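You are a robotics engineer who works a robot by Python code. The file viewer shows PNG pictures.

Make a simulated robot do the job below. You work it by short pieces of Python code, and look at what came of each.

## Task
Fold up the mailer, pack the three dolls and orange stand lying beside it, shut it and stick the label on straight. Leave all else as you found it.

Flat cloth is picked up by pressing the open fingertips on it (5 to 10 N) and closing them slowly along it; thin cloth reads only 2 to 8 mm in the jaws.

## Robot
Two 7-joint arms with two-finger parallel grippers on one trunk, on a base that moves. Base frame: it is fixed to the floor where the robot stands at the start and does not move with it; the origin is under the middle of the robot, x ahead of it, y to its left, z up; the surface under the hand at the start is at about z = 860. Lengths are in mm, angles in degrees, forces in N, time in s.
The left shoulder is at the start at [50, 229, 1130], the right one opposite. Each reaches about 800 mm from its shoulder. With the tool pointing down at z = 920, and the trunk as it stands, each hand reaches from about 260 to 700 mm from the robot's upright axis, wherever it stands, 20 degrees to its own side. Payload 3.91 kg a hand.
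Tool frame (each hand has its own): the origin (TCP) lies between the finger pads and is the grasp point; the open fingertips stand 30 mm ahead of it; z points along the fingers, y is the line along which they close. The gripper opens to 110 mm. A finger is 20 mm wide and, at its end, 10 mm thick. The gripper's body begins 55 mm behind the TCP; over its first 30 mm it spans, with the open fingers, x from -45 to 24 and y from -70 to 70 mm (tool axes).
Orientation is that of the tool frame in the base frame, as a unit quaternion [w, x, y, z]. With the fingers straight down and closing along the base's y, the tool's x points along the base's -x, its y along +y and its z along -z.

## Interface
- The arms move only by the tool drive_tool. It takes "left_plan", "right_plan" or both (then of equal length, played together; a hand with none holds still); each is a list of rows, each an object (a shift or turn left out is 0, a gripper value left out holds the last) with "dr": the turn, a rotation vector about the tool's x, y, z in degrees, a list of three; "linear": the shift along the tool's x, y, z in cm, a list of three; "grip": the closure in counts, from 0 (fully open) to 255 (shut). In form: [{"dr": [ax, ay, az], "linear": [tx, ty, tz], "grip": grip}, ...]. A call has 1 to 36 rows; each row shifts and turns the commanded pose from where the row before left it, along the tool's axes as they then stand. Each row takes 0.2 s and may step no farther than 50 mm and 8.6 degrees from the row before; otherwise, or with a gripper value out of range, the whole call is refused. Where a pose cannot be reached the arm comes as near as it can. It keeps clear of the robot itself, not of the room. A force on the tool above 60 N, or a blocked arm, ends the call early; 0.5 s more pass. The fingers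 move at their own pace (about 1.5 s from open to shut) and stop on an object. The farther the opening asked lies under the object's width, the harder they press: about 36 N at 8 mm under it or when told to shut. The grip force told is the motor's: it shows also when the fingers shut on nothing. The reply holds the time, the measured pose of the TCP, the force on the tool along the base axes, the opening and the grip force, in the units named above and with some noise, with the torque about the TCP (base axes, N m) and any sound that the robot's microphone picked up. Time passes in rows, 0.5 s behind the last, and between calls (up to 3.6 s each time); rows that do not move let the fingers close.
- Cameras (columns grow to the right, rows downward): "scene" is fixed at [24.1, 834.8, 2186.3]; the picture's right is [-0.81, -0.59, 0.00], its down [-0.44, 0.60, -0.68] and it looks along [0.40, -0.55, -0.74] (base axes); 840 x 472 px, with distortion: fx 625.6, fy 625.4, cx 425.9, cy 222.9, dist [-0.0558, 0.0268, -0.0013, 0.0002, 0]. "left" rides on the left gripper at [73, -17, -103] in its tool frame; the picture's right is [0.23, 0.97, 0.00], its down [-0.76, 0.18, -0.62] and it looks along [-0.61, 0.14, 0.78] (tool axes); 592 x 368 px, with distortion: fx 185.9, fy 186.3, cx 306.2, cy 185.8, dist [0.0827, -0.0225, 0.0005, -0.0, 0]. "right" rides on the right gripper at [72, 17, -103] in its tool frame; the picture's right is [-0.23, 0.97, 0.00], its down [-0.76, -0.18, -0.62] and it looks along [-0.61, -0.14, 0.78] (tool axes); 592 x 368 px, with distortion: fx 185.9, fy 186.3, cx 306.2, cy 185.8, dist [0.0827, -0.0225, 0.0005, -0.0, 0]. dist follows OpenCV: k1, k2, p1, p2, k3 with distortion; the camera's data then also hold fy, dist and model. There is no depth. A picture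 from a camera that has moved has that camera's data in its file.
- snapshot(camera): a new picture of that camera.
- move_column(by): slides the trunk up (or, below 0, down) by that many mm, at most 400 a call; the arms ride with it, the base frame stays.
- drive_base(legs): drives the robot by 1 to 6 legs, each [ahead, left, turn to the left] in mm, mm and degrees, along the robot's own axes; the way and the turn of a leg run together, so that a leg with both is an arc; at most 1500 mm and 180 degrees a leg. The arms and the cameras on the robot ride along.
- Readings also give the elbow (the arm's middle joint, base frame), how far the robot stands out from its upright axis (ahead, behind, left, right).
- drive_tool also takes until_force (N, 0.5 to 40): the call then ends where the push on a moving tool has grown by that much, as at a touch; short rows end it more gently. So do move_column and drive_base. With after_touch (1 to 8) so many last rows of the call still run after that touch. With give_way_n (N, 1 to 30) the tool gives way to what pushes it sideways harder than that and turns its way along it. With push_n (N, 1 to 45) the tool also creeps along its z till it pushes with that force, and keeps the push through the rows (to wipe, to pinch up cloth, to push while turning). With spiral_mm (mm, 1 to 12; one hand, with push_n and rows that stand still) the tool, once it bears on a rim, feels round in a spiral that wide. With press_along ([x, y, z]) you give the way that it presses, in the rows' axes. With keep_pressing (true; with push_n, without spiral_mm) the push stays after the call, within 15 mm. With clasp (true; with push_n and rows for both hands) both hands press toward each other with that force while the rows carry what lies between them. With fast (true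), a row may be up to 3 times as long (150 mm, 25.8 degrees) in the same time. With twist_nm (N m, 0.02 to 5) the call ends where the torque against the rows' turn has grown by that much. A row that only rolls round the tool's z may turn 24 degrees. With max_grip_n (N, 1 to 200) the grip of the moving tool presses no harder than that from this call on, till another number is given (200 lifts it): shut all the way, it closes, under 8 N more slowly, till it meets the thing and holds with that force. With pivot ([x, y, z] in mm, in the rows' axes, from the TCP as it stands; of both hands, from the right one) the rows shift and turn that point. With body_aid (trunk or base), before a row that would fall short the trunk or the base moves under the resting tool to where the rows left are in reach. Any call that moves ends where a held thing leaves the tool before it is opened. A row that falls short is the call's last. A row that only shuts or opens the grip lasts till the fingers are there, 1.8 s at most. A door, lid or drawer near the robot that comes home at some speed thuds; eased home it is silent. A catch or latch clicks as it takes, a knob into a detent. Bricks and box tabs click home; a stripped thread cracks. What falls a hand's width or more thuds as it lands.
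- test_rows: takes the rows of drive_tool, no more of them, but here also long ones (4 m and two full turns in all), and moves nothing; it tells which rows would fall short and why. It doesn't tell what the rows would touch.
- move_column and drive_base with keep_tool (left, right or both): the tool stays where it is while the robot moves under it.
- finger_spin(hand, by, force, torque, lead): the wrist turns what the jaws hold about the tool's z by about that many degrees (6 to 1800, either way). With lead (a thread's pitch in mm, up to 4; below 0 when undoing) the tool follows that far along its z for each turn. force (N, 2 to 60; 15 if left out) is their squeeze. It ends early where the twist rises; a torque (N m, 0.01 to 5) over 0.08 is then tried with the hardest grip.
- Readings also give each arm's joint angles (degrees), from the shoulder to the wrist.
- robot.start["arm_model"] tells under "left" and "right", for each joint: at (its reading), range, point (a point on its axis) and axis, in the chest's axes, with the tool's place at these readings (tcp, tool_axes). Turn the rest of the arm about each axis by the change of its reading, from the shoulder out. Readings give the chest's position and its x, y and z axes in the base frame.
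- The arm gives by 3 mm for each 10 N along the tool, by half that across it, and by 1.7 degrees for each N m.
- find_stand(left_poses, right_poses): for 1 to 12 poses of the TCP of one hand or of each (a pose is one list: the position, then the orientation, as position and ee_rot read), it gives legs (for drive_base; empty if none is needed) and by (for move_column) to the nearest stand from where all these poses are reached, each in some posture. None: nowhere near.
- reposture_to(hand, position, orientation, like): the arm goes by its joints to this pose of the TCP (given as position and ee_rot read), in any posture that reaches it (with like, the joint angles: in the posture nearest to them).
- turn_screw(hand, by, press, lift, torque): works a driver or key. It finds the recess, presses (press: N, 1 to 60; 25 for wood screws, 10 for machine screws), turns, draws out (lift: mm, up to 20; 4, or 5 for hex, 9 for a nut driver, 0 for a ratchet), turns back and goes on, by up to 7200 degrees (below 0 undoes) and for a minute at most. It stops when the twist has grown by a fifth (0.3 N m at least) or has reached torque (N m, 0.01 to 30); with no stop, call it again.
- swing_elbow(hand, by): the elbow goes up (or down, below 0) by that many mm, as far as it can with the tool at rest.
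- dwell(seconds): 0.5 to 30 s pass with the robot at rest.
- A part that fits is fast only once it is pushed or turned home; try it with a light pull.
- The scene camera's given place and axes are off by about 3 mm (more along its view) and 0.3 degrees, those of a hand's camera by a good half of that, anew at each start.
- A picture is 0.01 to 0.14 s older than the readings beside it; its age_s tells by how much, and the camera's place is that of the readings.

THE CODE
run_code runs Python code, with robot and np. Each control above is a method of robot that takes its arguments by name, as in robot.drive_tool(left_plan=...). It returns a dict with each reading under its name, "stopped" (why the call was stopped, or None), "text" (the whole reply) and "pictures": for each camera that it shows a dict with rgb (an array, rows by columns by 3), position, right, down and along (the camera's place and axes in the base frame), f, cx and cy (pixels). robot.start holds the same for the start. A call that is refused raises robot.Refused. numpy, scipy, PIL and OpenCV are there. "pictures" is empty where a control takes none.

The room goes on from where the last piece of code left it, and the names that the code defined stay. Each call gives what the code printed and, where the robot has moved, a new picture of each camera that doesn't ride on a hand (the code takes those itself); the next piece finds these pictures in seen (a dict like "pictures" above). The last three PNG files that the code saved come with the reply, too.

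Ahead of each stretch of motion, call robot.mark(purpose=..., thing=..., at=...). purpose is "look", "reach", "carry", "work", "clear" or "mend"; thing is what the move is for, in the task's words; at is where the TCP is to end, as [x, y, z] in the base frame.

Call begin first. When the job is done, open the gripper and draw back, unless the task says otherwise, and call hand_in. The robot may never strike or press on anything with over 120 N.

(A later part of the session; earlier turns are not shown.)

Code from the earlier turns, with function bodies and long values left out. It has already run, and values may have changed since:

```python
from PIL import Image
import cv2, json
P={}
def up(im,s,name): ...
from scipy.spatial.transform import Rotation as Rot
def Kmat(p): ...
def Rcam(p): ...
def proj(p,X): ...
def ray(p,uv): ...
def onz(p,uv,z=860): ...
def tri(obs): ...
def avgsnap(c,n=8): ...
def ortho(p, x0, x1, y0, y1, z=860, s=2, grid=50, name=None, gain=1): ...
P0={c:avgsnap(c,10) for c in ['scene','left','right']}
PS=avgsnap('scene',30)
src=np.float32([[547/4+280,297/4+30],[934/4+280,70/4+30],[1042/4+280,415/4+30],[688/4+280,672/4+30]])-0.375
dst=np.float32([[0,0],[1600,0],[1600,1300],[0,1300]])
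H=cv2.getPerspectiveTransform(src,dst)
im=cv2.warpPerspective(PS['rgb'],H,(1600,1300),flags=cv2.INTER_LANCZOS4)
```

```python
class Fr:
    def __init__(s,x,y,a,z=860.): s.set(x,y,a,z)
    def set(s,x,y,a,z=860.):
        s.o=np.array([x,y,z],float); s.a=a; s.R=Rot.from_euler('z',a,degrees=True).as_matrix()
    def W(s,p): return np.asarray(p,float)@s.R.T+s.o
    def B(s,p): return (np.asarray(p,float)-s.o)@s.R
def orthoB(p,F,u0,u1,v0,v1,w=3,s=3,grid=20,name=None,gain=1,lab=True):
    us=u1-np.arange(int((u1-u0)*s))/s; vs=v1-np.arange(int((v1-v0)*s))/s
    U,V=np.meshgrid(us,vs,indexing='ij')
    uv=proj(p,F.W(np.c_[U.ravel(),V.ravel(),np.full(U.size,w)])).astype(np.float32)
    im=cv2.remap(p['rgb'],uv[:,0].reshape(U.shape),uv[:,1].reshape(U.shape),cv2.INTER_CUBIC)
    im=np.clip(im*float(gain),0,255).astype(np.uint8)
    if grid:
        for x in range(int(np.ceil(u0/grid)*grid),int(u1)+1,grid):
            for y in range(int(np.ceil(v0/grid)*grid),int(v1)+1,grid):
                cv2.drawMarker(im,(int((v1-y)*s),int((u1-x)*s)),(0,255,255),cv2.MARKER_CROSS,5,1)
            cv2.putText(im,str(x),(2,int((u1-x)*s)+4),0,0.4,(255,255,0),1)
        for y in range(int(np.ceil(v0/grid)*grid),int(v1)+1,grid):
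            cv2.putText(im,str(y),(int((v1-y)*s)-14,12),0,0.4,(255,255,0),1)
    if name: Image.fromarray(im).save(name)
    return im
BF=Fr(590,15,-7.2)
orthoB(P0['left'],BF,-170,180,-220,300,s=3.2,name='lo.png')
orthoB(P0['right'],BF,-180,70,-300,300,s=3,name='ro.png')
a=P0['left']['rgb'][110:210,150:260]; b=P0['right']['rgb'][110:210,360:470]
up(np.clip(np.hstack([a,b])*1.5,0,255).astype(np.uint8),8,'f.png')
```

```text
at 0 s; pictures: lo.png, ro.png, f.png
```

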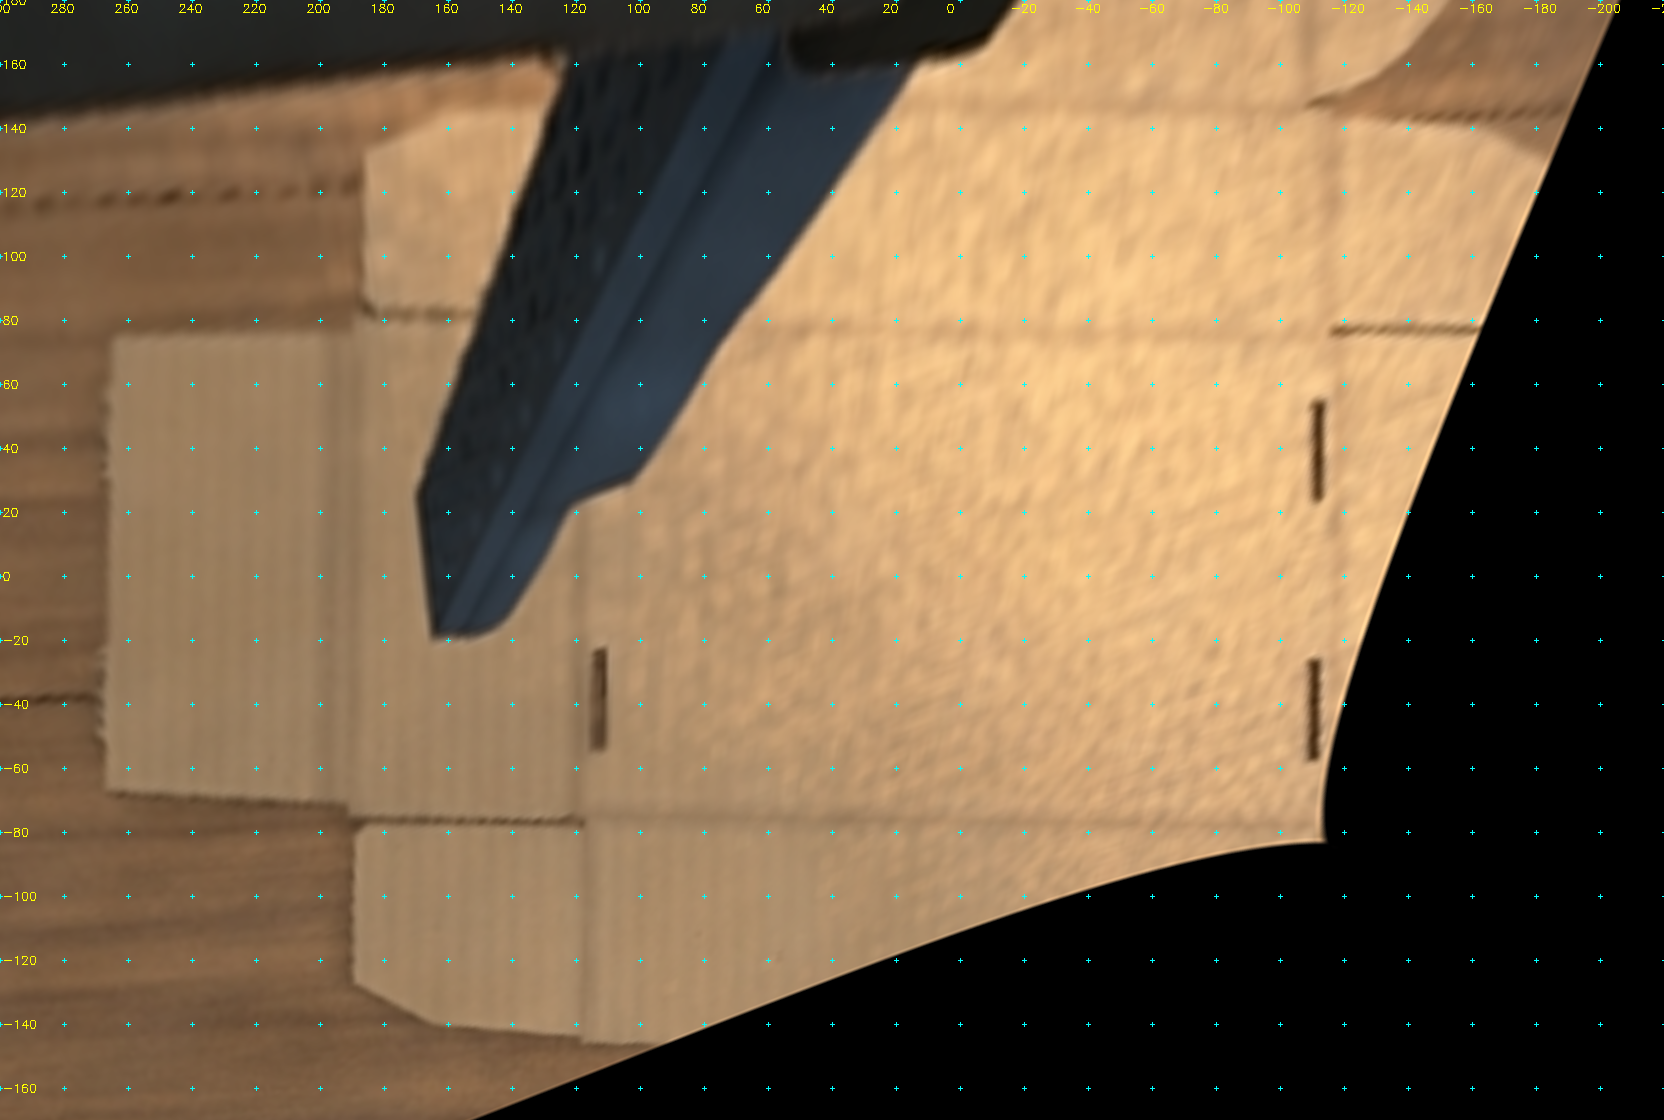

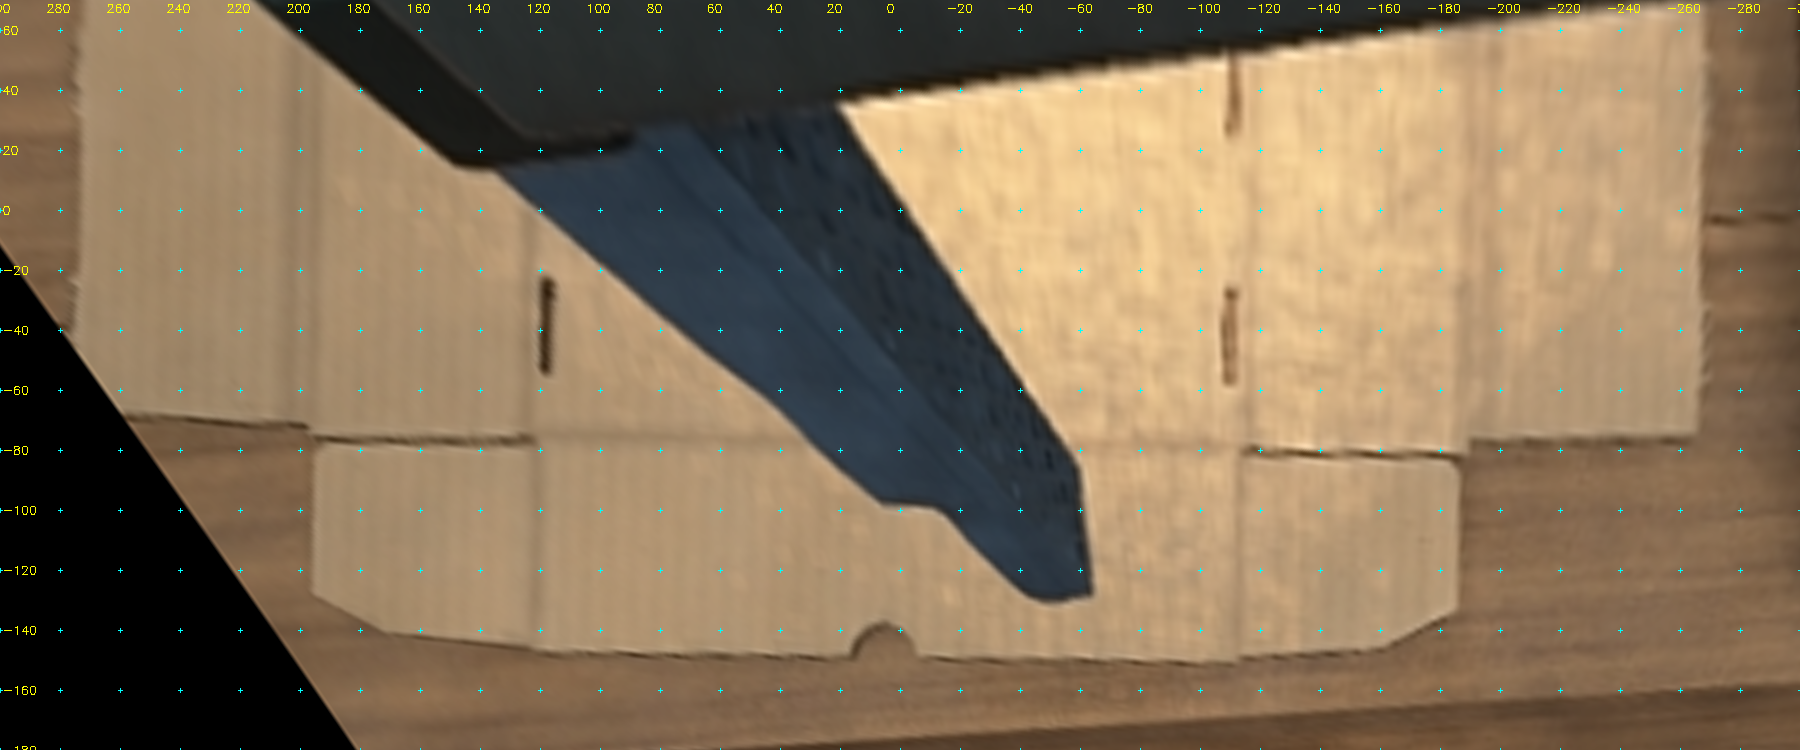

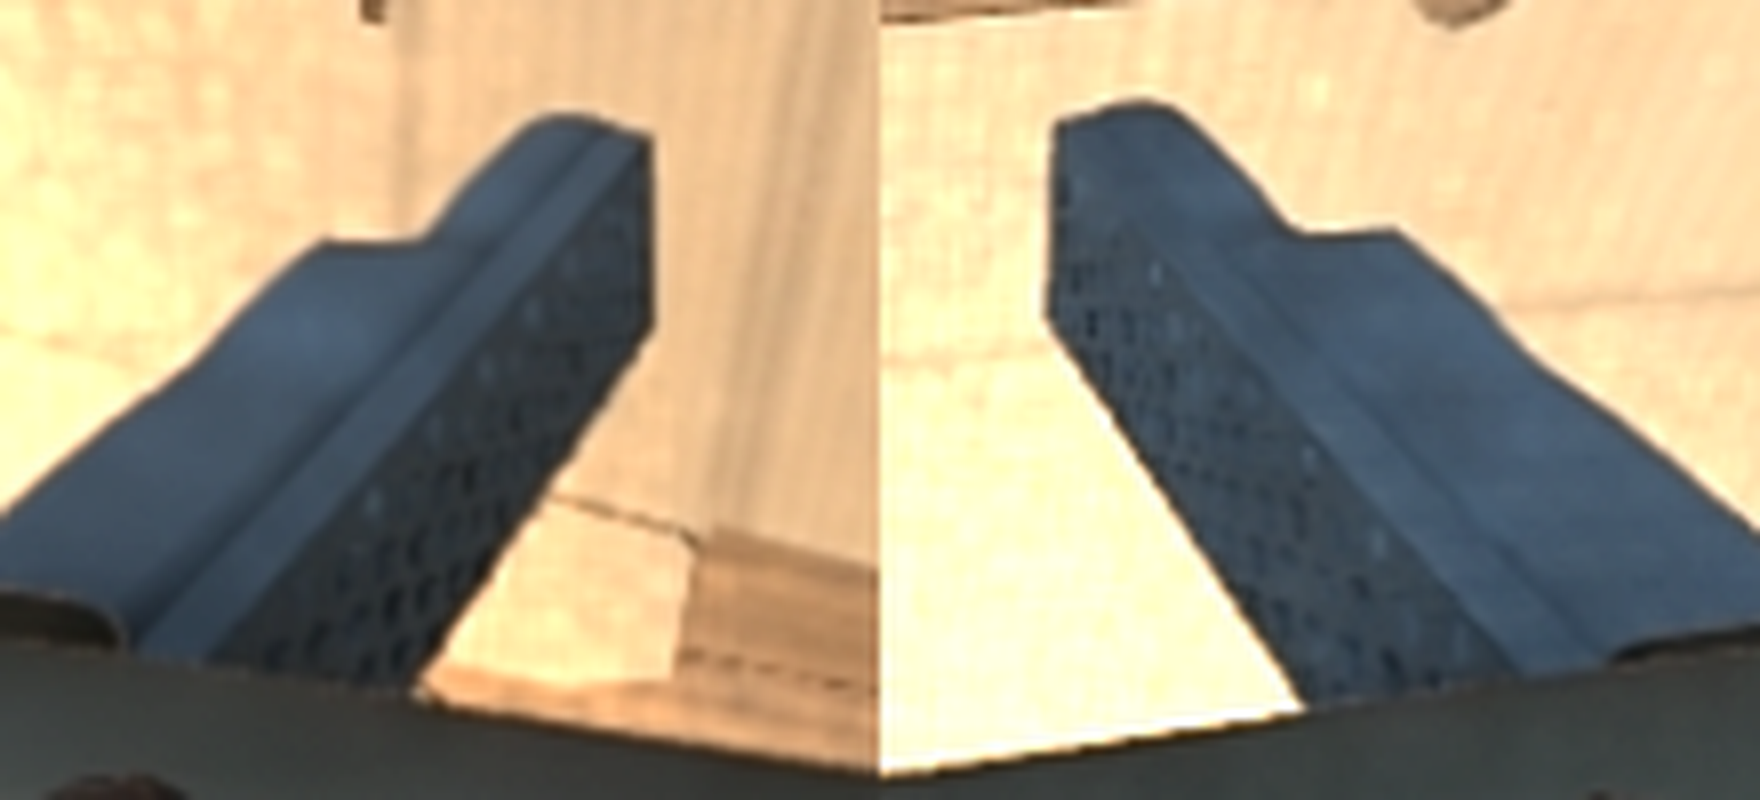

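```python
def q2R(q): return Rot.from_quat([q[1],q[2],q[3],q[0]]).as_matrix()
def R2q(R):
    q=Rot.from_matrix(R).as_quat(); return [float(q[3]),float(q[0]),float(q[1]),float(q[2])]
S=robot.start
for h in ['left','right']:
    p=P0[h]; R=q2R(S[h+'_ee_rot']); t=np.array(S[h+'_position'])
    pts=np.array([[10,-55,30],[-10,-55,30],[10,55,30],[-10,55,30],[24,-70,-55],[24,70,-55]])
    uv=proj(p,pts@R.T+t); print(h,uv.round(1))
    im=np.array(Image.fromarray(np.clip(p['rgb'][100:320,60:560]*1.6,0,255).astype(np.uint8)).resize((2000,880),Image.LANCZOS))
    for u in uv: cv2.circle(im,(int((u[0]-60+.5)*4),int((u[1]-100+.5)*4)),3,(255,0,0),-1)
    Image.fromarray(im).save(h+'.png')
r=robot.snapshot(camera='left'); print(r['text']); print(r.keys())
```

```text
left [[234.7 124.8]
 [235.  149.3]
 [374.4 155.7]
 [363.9 175.3]
 [ 97.7 171.5]
 [486.2 236.8]]
right [[239.  154.7]
 [249.4 174.4]
 [378.1 123.8]
 [377.7 148.3]
 [129.8 234. ]
 [513.9 168.3]]
taken
dict_keys(['stopped', 'text', 'taken', 'pictures'])
at 0 s; pictures: left.png, right.png
```

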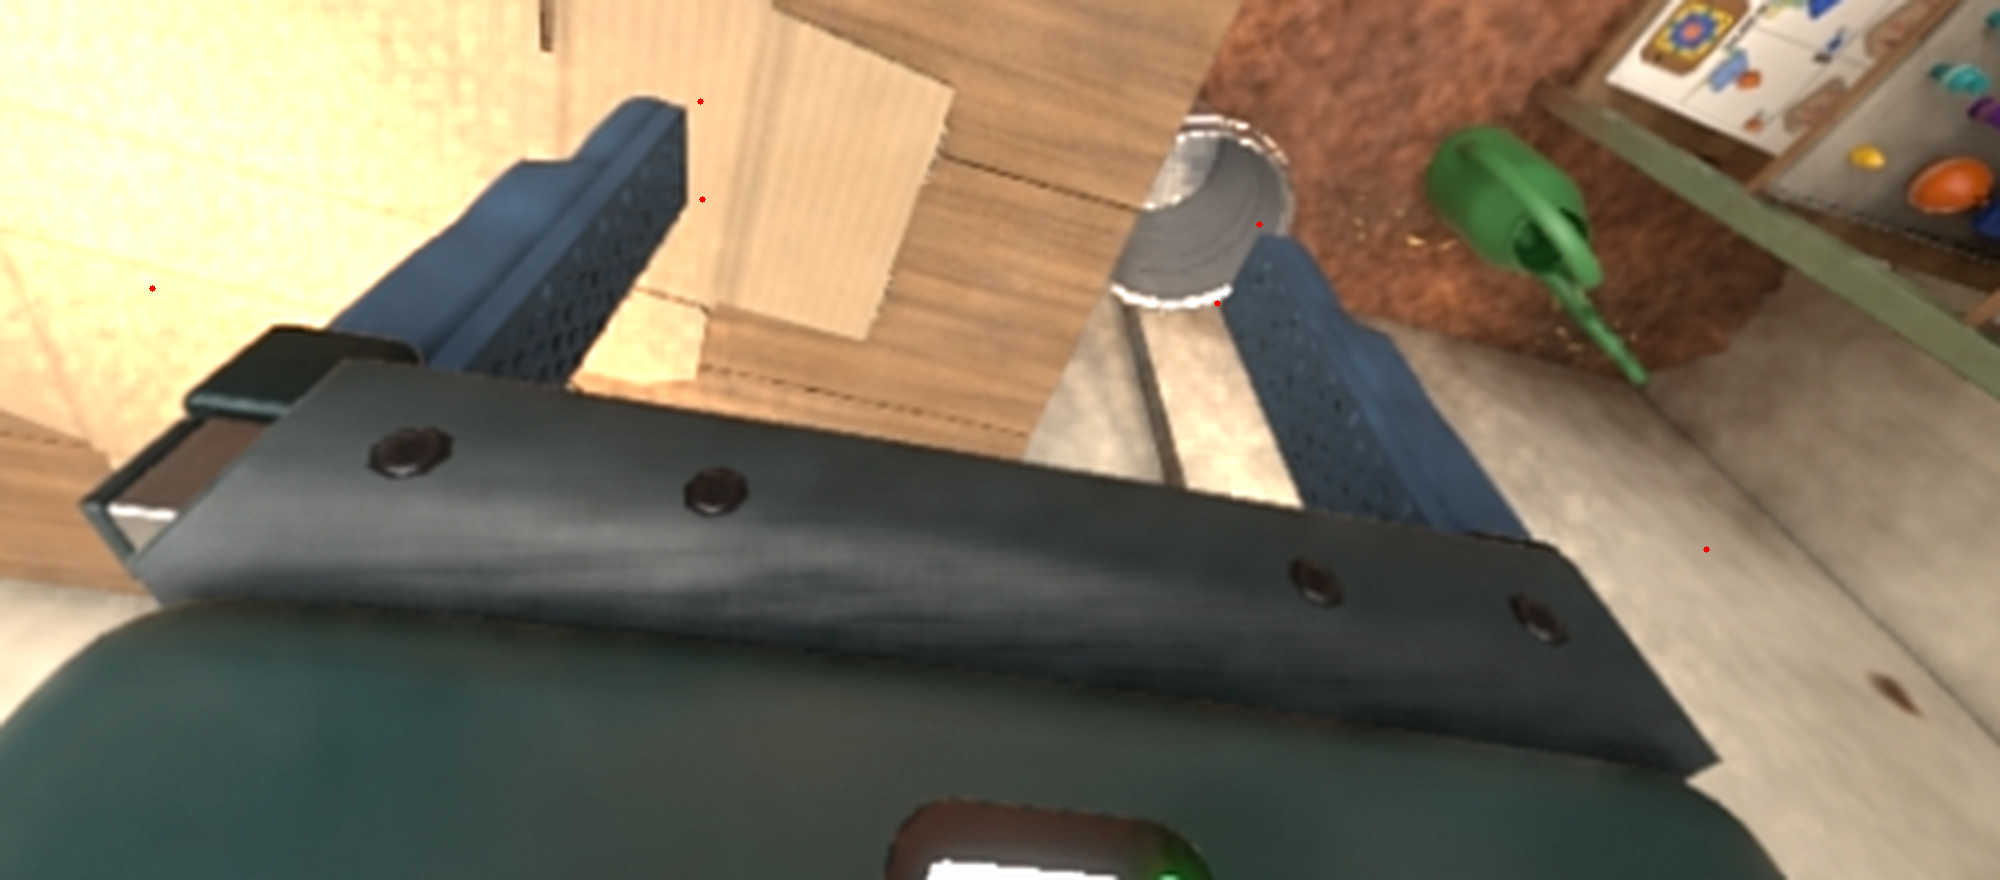

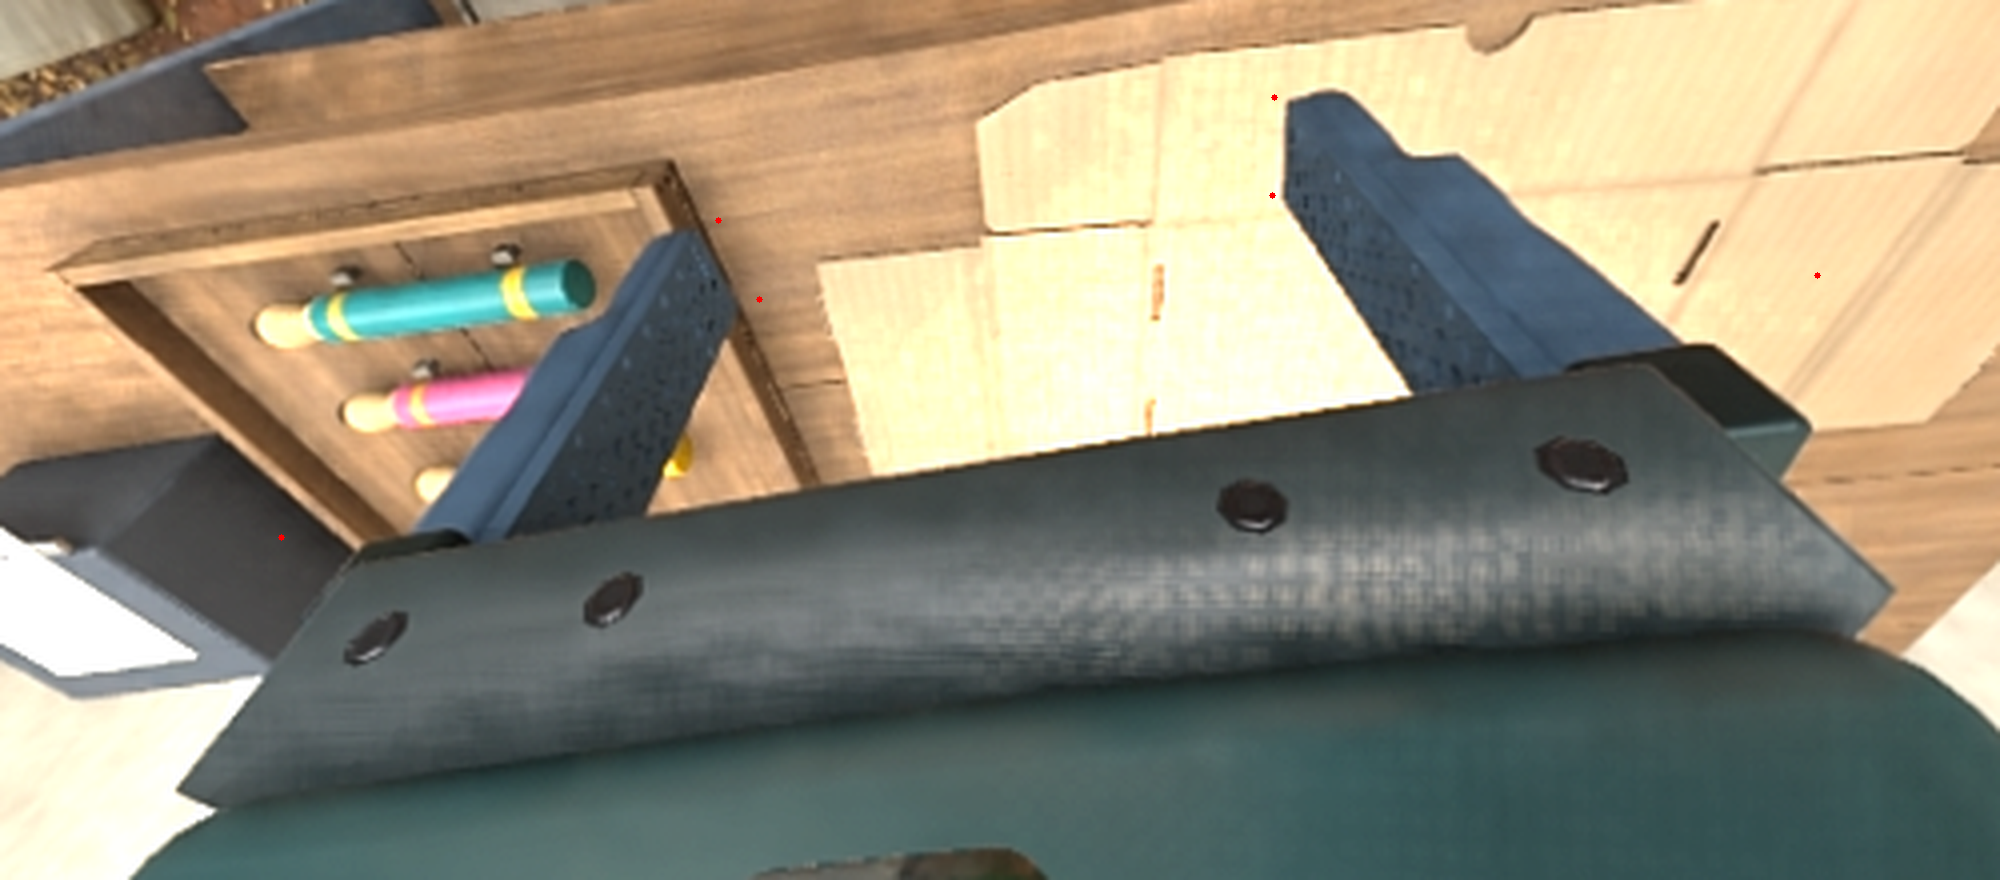

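```python
from scipy.spatial.transform import Slerp
def nrm(v): v=np.asarray(v,float); return v/np.linalg.norm(v)
def Rzx(z,x):
    z=nrm(z); x=np.asarray(x,float); x=nrm(x-z*(x@z)); return np.c_[x,np.cross(z,x),z]
def sd(a): return np.sin(np.radians(a))
def cd(a): return np.cos(np.radians(a))
def RA(ax,a): return Rot.from_rotvec(nrm(ax)*np.radians(a)).as_matrix()
TIP=30.
LAST=dict(S)
CMD={h:[np.array(S[h+'_position'],float),q2R(S[h+'_ee_rot']),0] for h in ['left','right']}
def meas(h,r=None):
    r=r or LAST; return np.array(r[h+'_position'],float),q2R(r[h+'_ee_rot'])
def tipof(h,r=None):
    p,R=meas(h,r); return p+R[:,2]*TIP
def cnt(w): return int(round(np.clip(255*(1-w/110.),0,255)))
def pose(F,tip,R,w=None,off=(0,0,0)):
    # tip: place (frame F) of the tool point (0,0,TIP)+off ; R in frame F ; w: opening
    Rw=F.R@R; return [F.W(tip)-Rw@(np.array([0,0,TIP])+np.array(off,float)),Rw,None if w is None else cnt(w)]
def dense(start,wps,blend=0,n=40):
    P_=[start[0]];R_=[start[1]];G_=[start[2]]; g=start[2]
    prev=start
    for w in wps:
        g1=g if w[2] is None else w[2]
        sl=Slerp([0,1],Rot.from_matrix([prev[1],w[1]]))
        for t in np.linspace(0,1,n+1)[1:]:
            P_.append(prev[0]*(1-t)+w[0]*t); R_.append(sl(t).as_matrix()); G_.append(g*(1-t)+g1*t)
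        prev=w; g=g1
    return np.array(P_),Rot.from_matrix(R_),np.array(G_)
def cost(D,v,a,gs=34):
    P_,R_,G_=D
    dp=np.linalg.norm(np.diff(P_,axis=0),axis=1)/v
    da=np.degrees((R_[:-1].inv()*R_[1:]).magnitude())/a
    dg=np.abs(np.diff(G_))/gs
    return np.r_[0,np.cumsum(np.maximum(np.maximum(dp,da),dg)+1e-9)]
def sample(D,c,N,ease=True):
    P_,R_,G_=D
    t=np.arange(1,N+1)/N
    if ease and N>=5:
        vv=np.ones(N); vv[0]=vv[-1]=0.45; vv[1]=vv[-2]=0.85; t=np.cumsum(vv)/vv.sum()
    s=np.clip(t*c[-1],0,c[-1]); sl=Slerp(c,R_)
    return [[np.array([np.interp(x,c,P_[:,k]) for k in range(3)]),sl(x).as_matrix(),int(round(np.interp(x,c,G_)))] for x in s]
def torows(start,seq):
    rows=[];p,R=start[0],start[1]
    for q,Q,g in seq:
        rows.append({'dr':[float(x) for x in np.degrees(Rot.from_matrix(R.T@Q).as_rotvec())],'linear':[float(x) for x in R.T@(q-p)/10],'grip':int(g)})
        p,R=q,Q
    return rows
def plan(L=None,R=None,v=35,a=7.5,N=None,hold=0,start=None,ease=True):
    st=start or CMD; Ds={}
    for h,w in (('left',L),('right',R)):
        if w is not None:
            D=dense(st[h],w); Ds[h]=(D,cost(D,v,a))
    if N is None:
        m=max(c[-1] for D,c in Ds.values()); N=int(np.ceil(m+(1.4 if (m>3.5 and ease) else 0)))
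    N=max(N,1)
    seqs={h:sample(D,c,N,ease) for h,(D,c) in Ds.items()}
    for h in seqs: seqs[h]+= [seqs[h][-1]]*hold
    return seqs
def show(r,hs=('left','right')):
    print('t',r['time_s'],'stopped:',r['stopped'],{k:r[k] for k in r if 'sound' in k or 'heard' in k})
    for h in hs:
        p,R=meas(h,r); e=p-CMD[h][0]
        print(h,'tipB',BF.B(p+R[:,2]*TIP).round(1),'err',e.round(1),'rot',round(np.degrees(Rot.from_matrix(R.T@CMD[h][1]).magnitude()),1),'F',r[h+'_force'],'w',r[h+'_gripper_width'],'gf',r[h+'_grasp_force'],'q',r[h+'_joint angles'])
    known=('time_s','left_','right_','trunk','robot x','stands','chest')
    for l in r['text'].split('\n'):
        if not l.startswith(known): print('  >',l)
def sync(h,r=None):
    p,R=meas(h,r); CMD[h][0]=p; CMD[h][1]=R
def run(seqs,quiet=False,**kw):
    global LAST
    n=len(next(iter(seqs.values())))
    for i in range(0,n,36):
        args={h+'_plan':torows(CMD[h],s[i:i+36]) for h,s in seqs.items()}
        r=robot.drive_tool(**args,**kw); LAST=r
        for h,s in seqs.items(): CMD[h]=list(s[min(i+36,n)-1])
        if not quiet: show(r)
        if r['stopped'] or 'push_n' in kw or 'give_way_n' in kw:
            for h in seqs: sync(h,r)
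            if r['stopped']: break
    return r
def go(L=None,R=None,v=35,a=7.5,N=None,hold=0,ease=True,**kw): return run(plan(L,R,v,a,N,hold,ease=ease),**kw)
def test(L=None,R=None):
    args={}
    n=max(len(w) for w in (L,R) if w is not None)
    for h,w in (('left',L),('right',R)):
        if w is not None:
            w=list(w)+[w[-1]]*(n-len(w))
            args[h+'_plan']=torows(CMD[h],[[a,b,c if c is not None else CMD[h][2]] for a,b,c in w])
    r=robot.test_rows(**args); print(r['text']); return r
def mark(purpose,thing,at): robot.mark(purpose=purpose,thing=thing,at=[float(round(x,1)) for x in at])
def Rdef(lean=0): return Rzx([sd(lean),0,-cd(lean)],[-1,0,0])   # camera toward the robot, fingers leaning forward
def Rside(sg,down,yaw=0): # fingers pointing toward sg*v, 'down' degrees under level, camera up
    return RA([0,0,1],yaw)@Rzx([0,sg*cd(down),-sd(down)],[0,sg*sd(down),cd(down)])
BF.set(590.5,16.5,-7.4)
BT=Fr(457,22,-3.7)
Hpre=pose(BF,[-62,25,16],Rdef(25),60,off=(10,0,0))
Hend=pose(BT,[-62,25,-8],Rdef(25),60,off=(10,0,0))
Fpre=pose(BT,[150,-250,110],Rside(1,35),0)
Fin=pose(BT,[158,-110,13],Rside(1,25),0)
F90=pose(BT,[88,-110,58],Rside(1,25),0)
F115=pose(BT,[62,-110,58],Rside(1,25),0)
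test(L=[Hpre,Hend],R=[Fpre,Fin,F90,F115])
print(len(plan([Hpre],[Fpre])['left']))
```

```text
every row is in reach
16
at 0 s; pictures: scene
```

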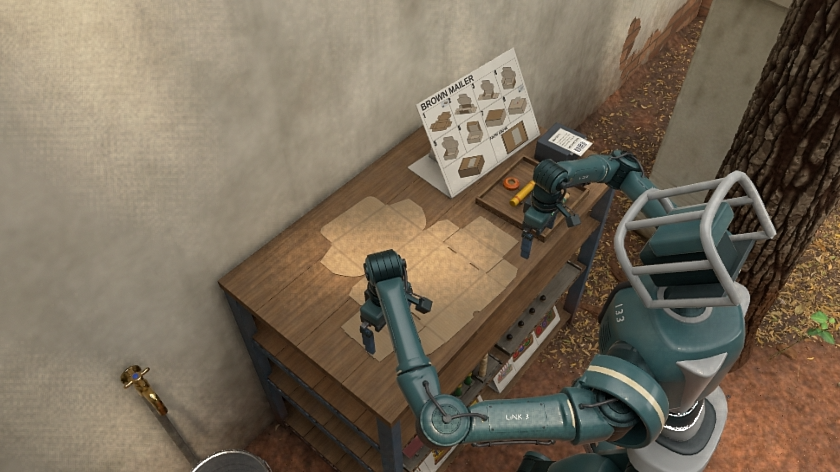

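```python
mark('reach','mailer',Hpre[0])
r=go([Hpre],[Fpre])
print(r['text'])
def snaps(n=4,cams=('scene','left','right')): return {c:avgsnap(c,n) for c in cams}
P1=snaps(6)
up(P1['left']['rgb'],2.5,'l.png'); up(P1['right']['rgb'],2.5,'r.png')
orthoB(P1['left'],BF,-200,100,-280,280,w=1.5,s=3,name='lo.png');
```

```text
t 4.0 stopped: None {}
left tipB [-52.3  24.1  21.4] err [ 0.6 -1.   1.2] rot 0.4 F [0.2, -0.5, -1.0] w 59.8 gf 0.0 q [82.4, 24.2, -89.5, 96.2, -120.0, 78.0, -112.4]
right tipB [  32.9 -251.5  110. ] err [ 0.2 -0.  -0. ] rot 0.2 F [-0.6, 0.1, -1.1] w 0.0 gf 28.0 q [73.9, 43.7, -62.8, 53.4, -54.7, 85.2, -79.9]
  > left joints allow a turn about the tool's z of: [60.0, -320.0]
  > right joints allow a turn about the tool's z of: [260.0, -90.0]
time_s: 4.0
left_position: [529.3, 48.7, 908.6]
left_ee_rot: [0.214, 0.061, 0.975, -0.013]
left_force: [0.2, -0.5, -1.0]
left_ft_torque: [-0.01, 0.01, -0.01]
left_gripper_width: 59.8
left_grasp_force: 0.0
left_joint angles: [82.4, 24.2, -89.5, 96.2, -120.0, 78.0, -112.4]
left_elbow: [333.7, 339.2, 1092.4]
right_position: [589.2, -261.7, 987.2]
right_ee_rot: [-0.317, 0.647, 0.606, 0.337]
right_force: [-0.6, 0.1, -1.1]
right_ft_torque: [0.0, -0.02, -0.02]
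right_gripper_width: 0.0
right_grasp_force: 28.0
right_joint angles: [73.9, 43.7, -62.8, 53.4, -54.7, 85.2, -79.9]
right_elbow: [279.8, -430.2, 1073.5]
left joints allow a turn about the tool's z of: [60.0, -320.0]
right joints allow a turn about the tool's z of: [260.0, -90.0]
trunk travel left (down, up): [-350.0, 153.0]
robot x, y, heading: [-1.3, 0.1, 0.0]
stands out: [643.0, 295.0, 394.0, 499.0]
chest position: [0.3, -0.5, 1129.6]
chest axes: [[1.0, 0.0, 0.0], [0.0, 1.0, 0.0001], [0.0, -0.0001, 1.0]]
at 4 s; pictures: scene, l.png, r.png, lo.png
```

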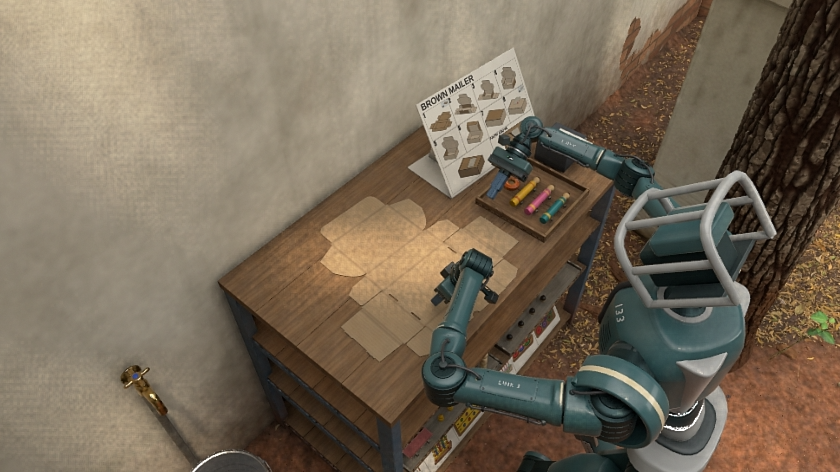

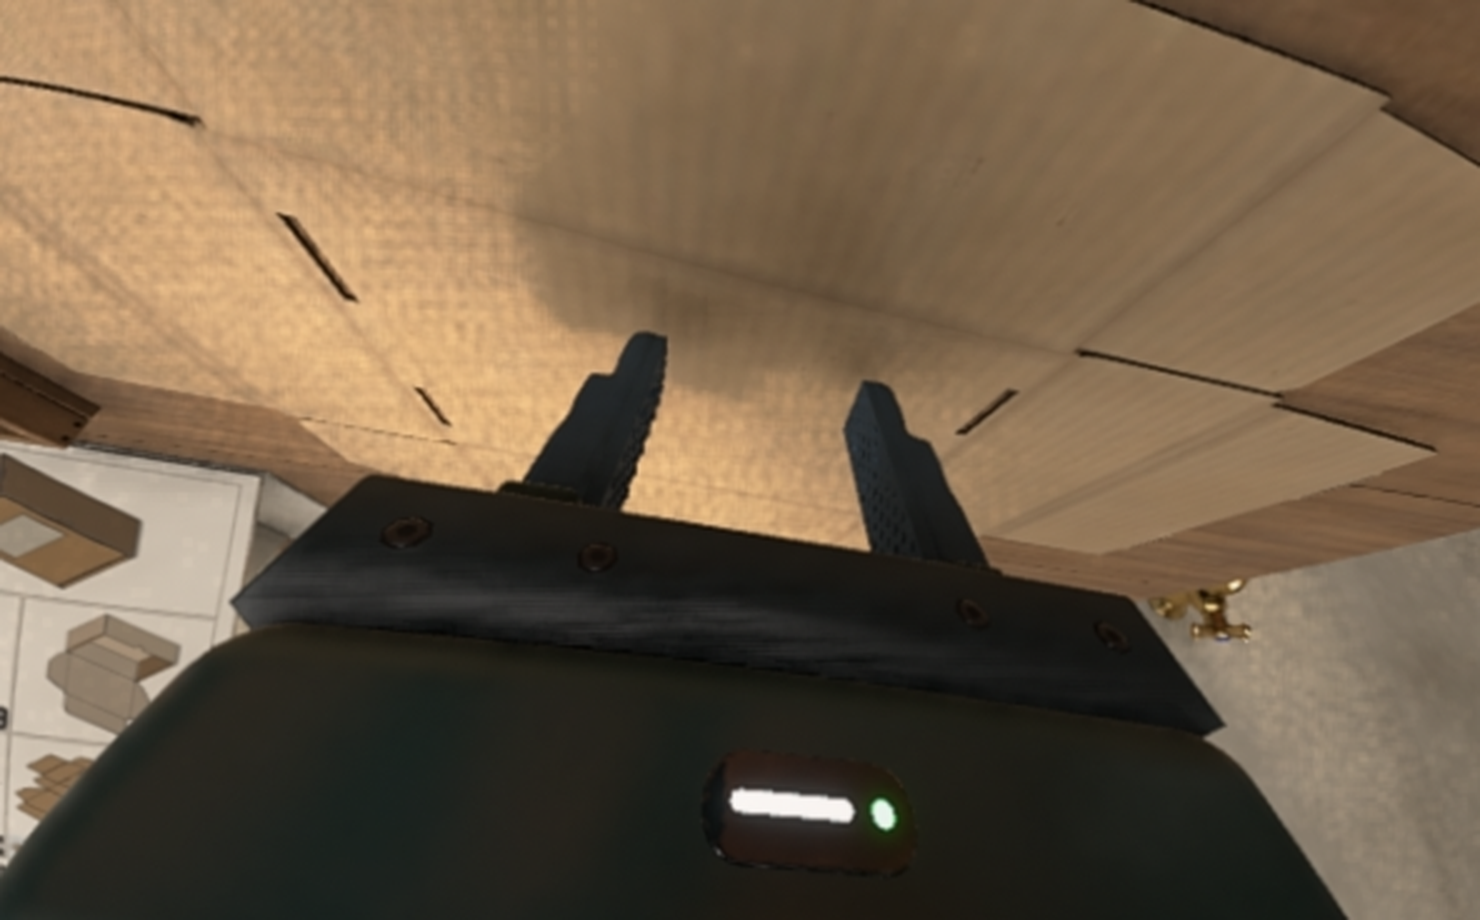

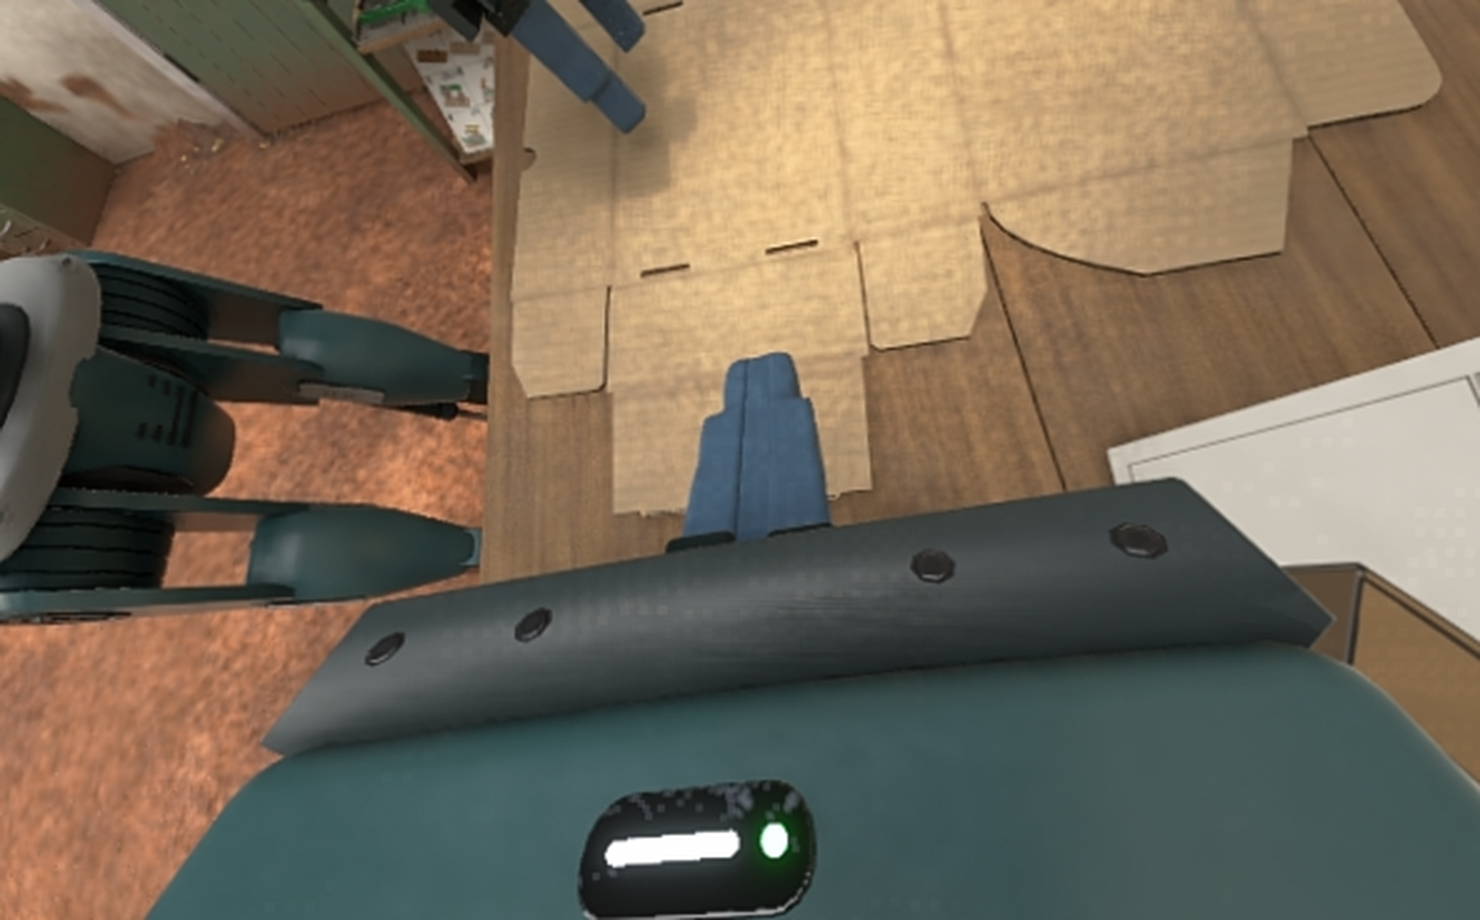

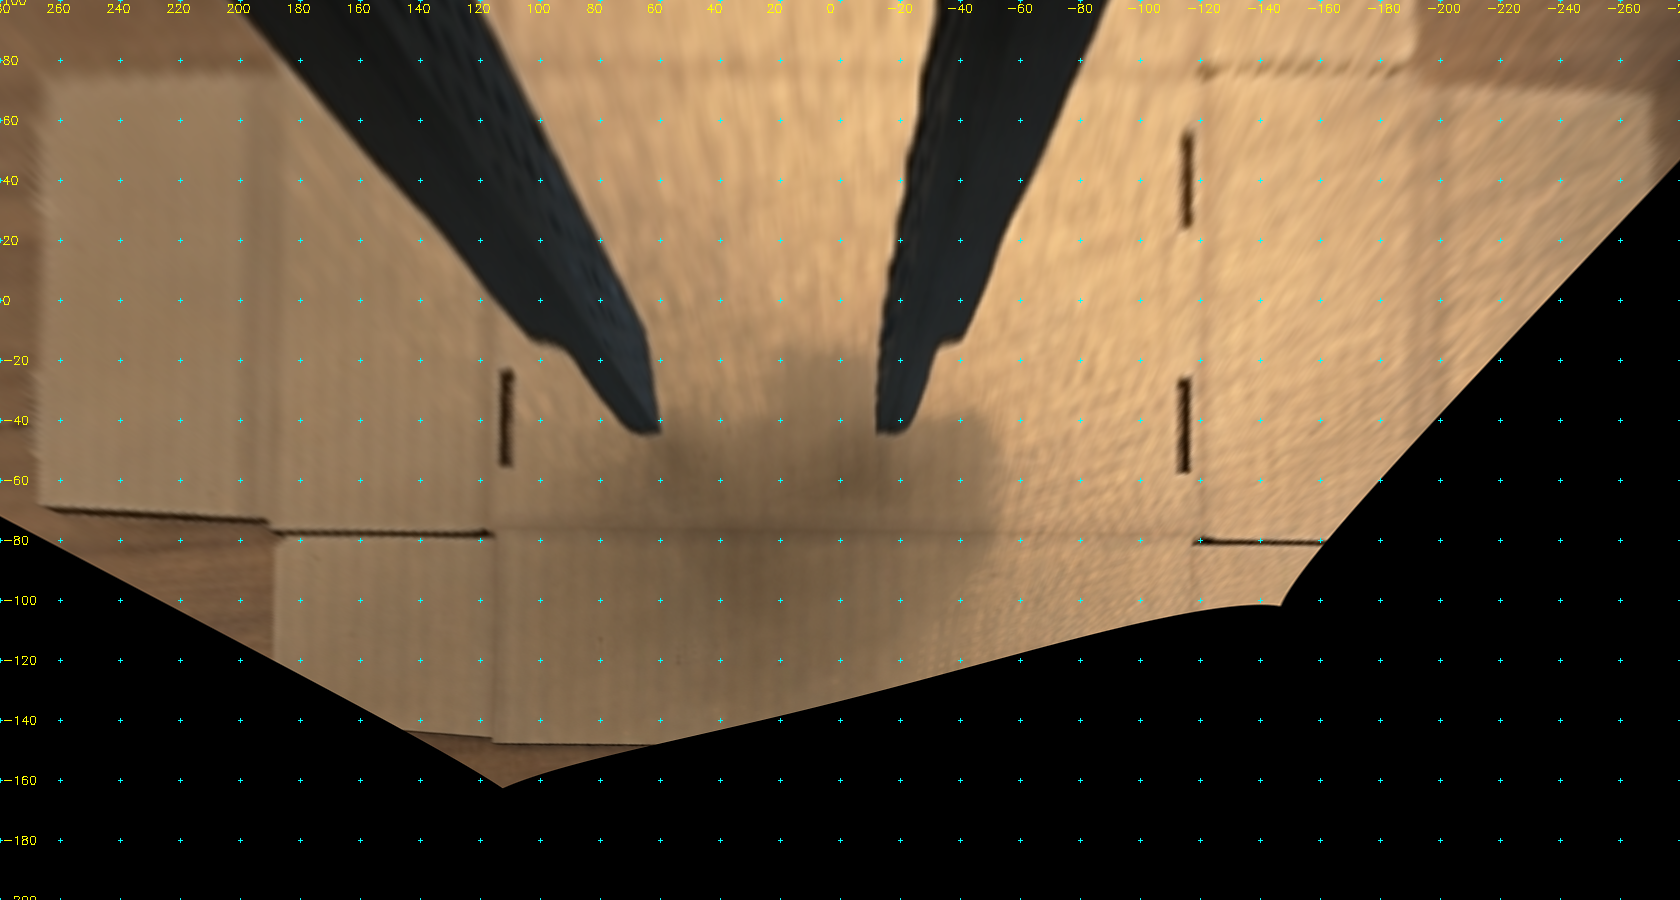

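```python
orthoB(P1['right'],BF,-200,380,-290,150,w=1.5,s=2.5,name='ro.png')
orthoB(P1['scene'],BF,-200,380,-290,290,w=1.5,s=2.5,name='so.png');
```

```text
at 4 s; pictures: ro.png, so.png
```

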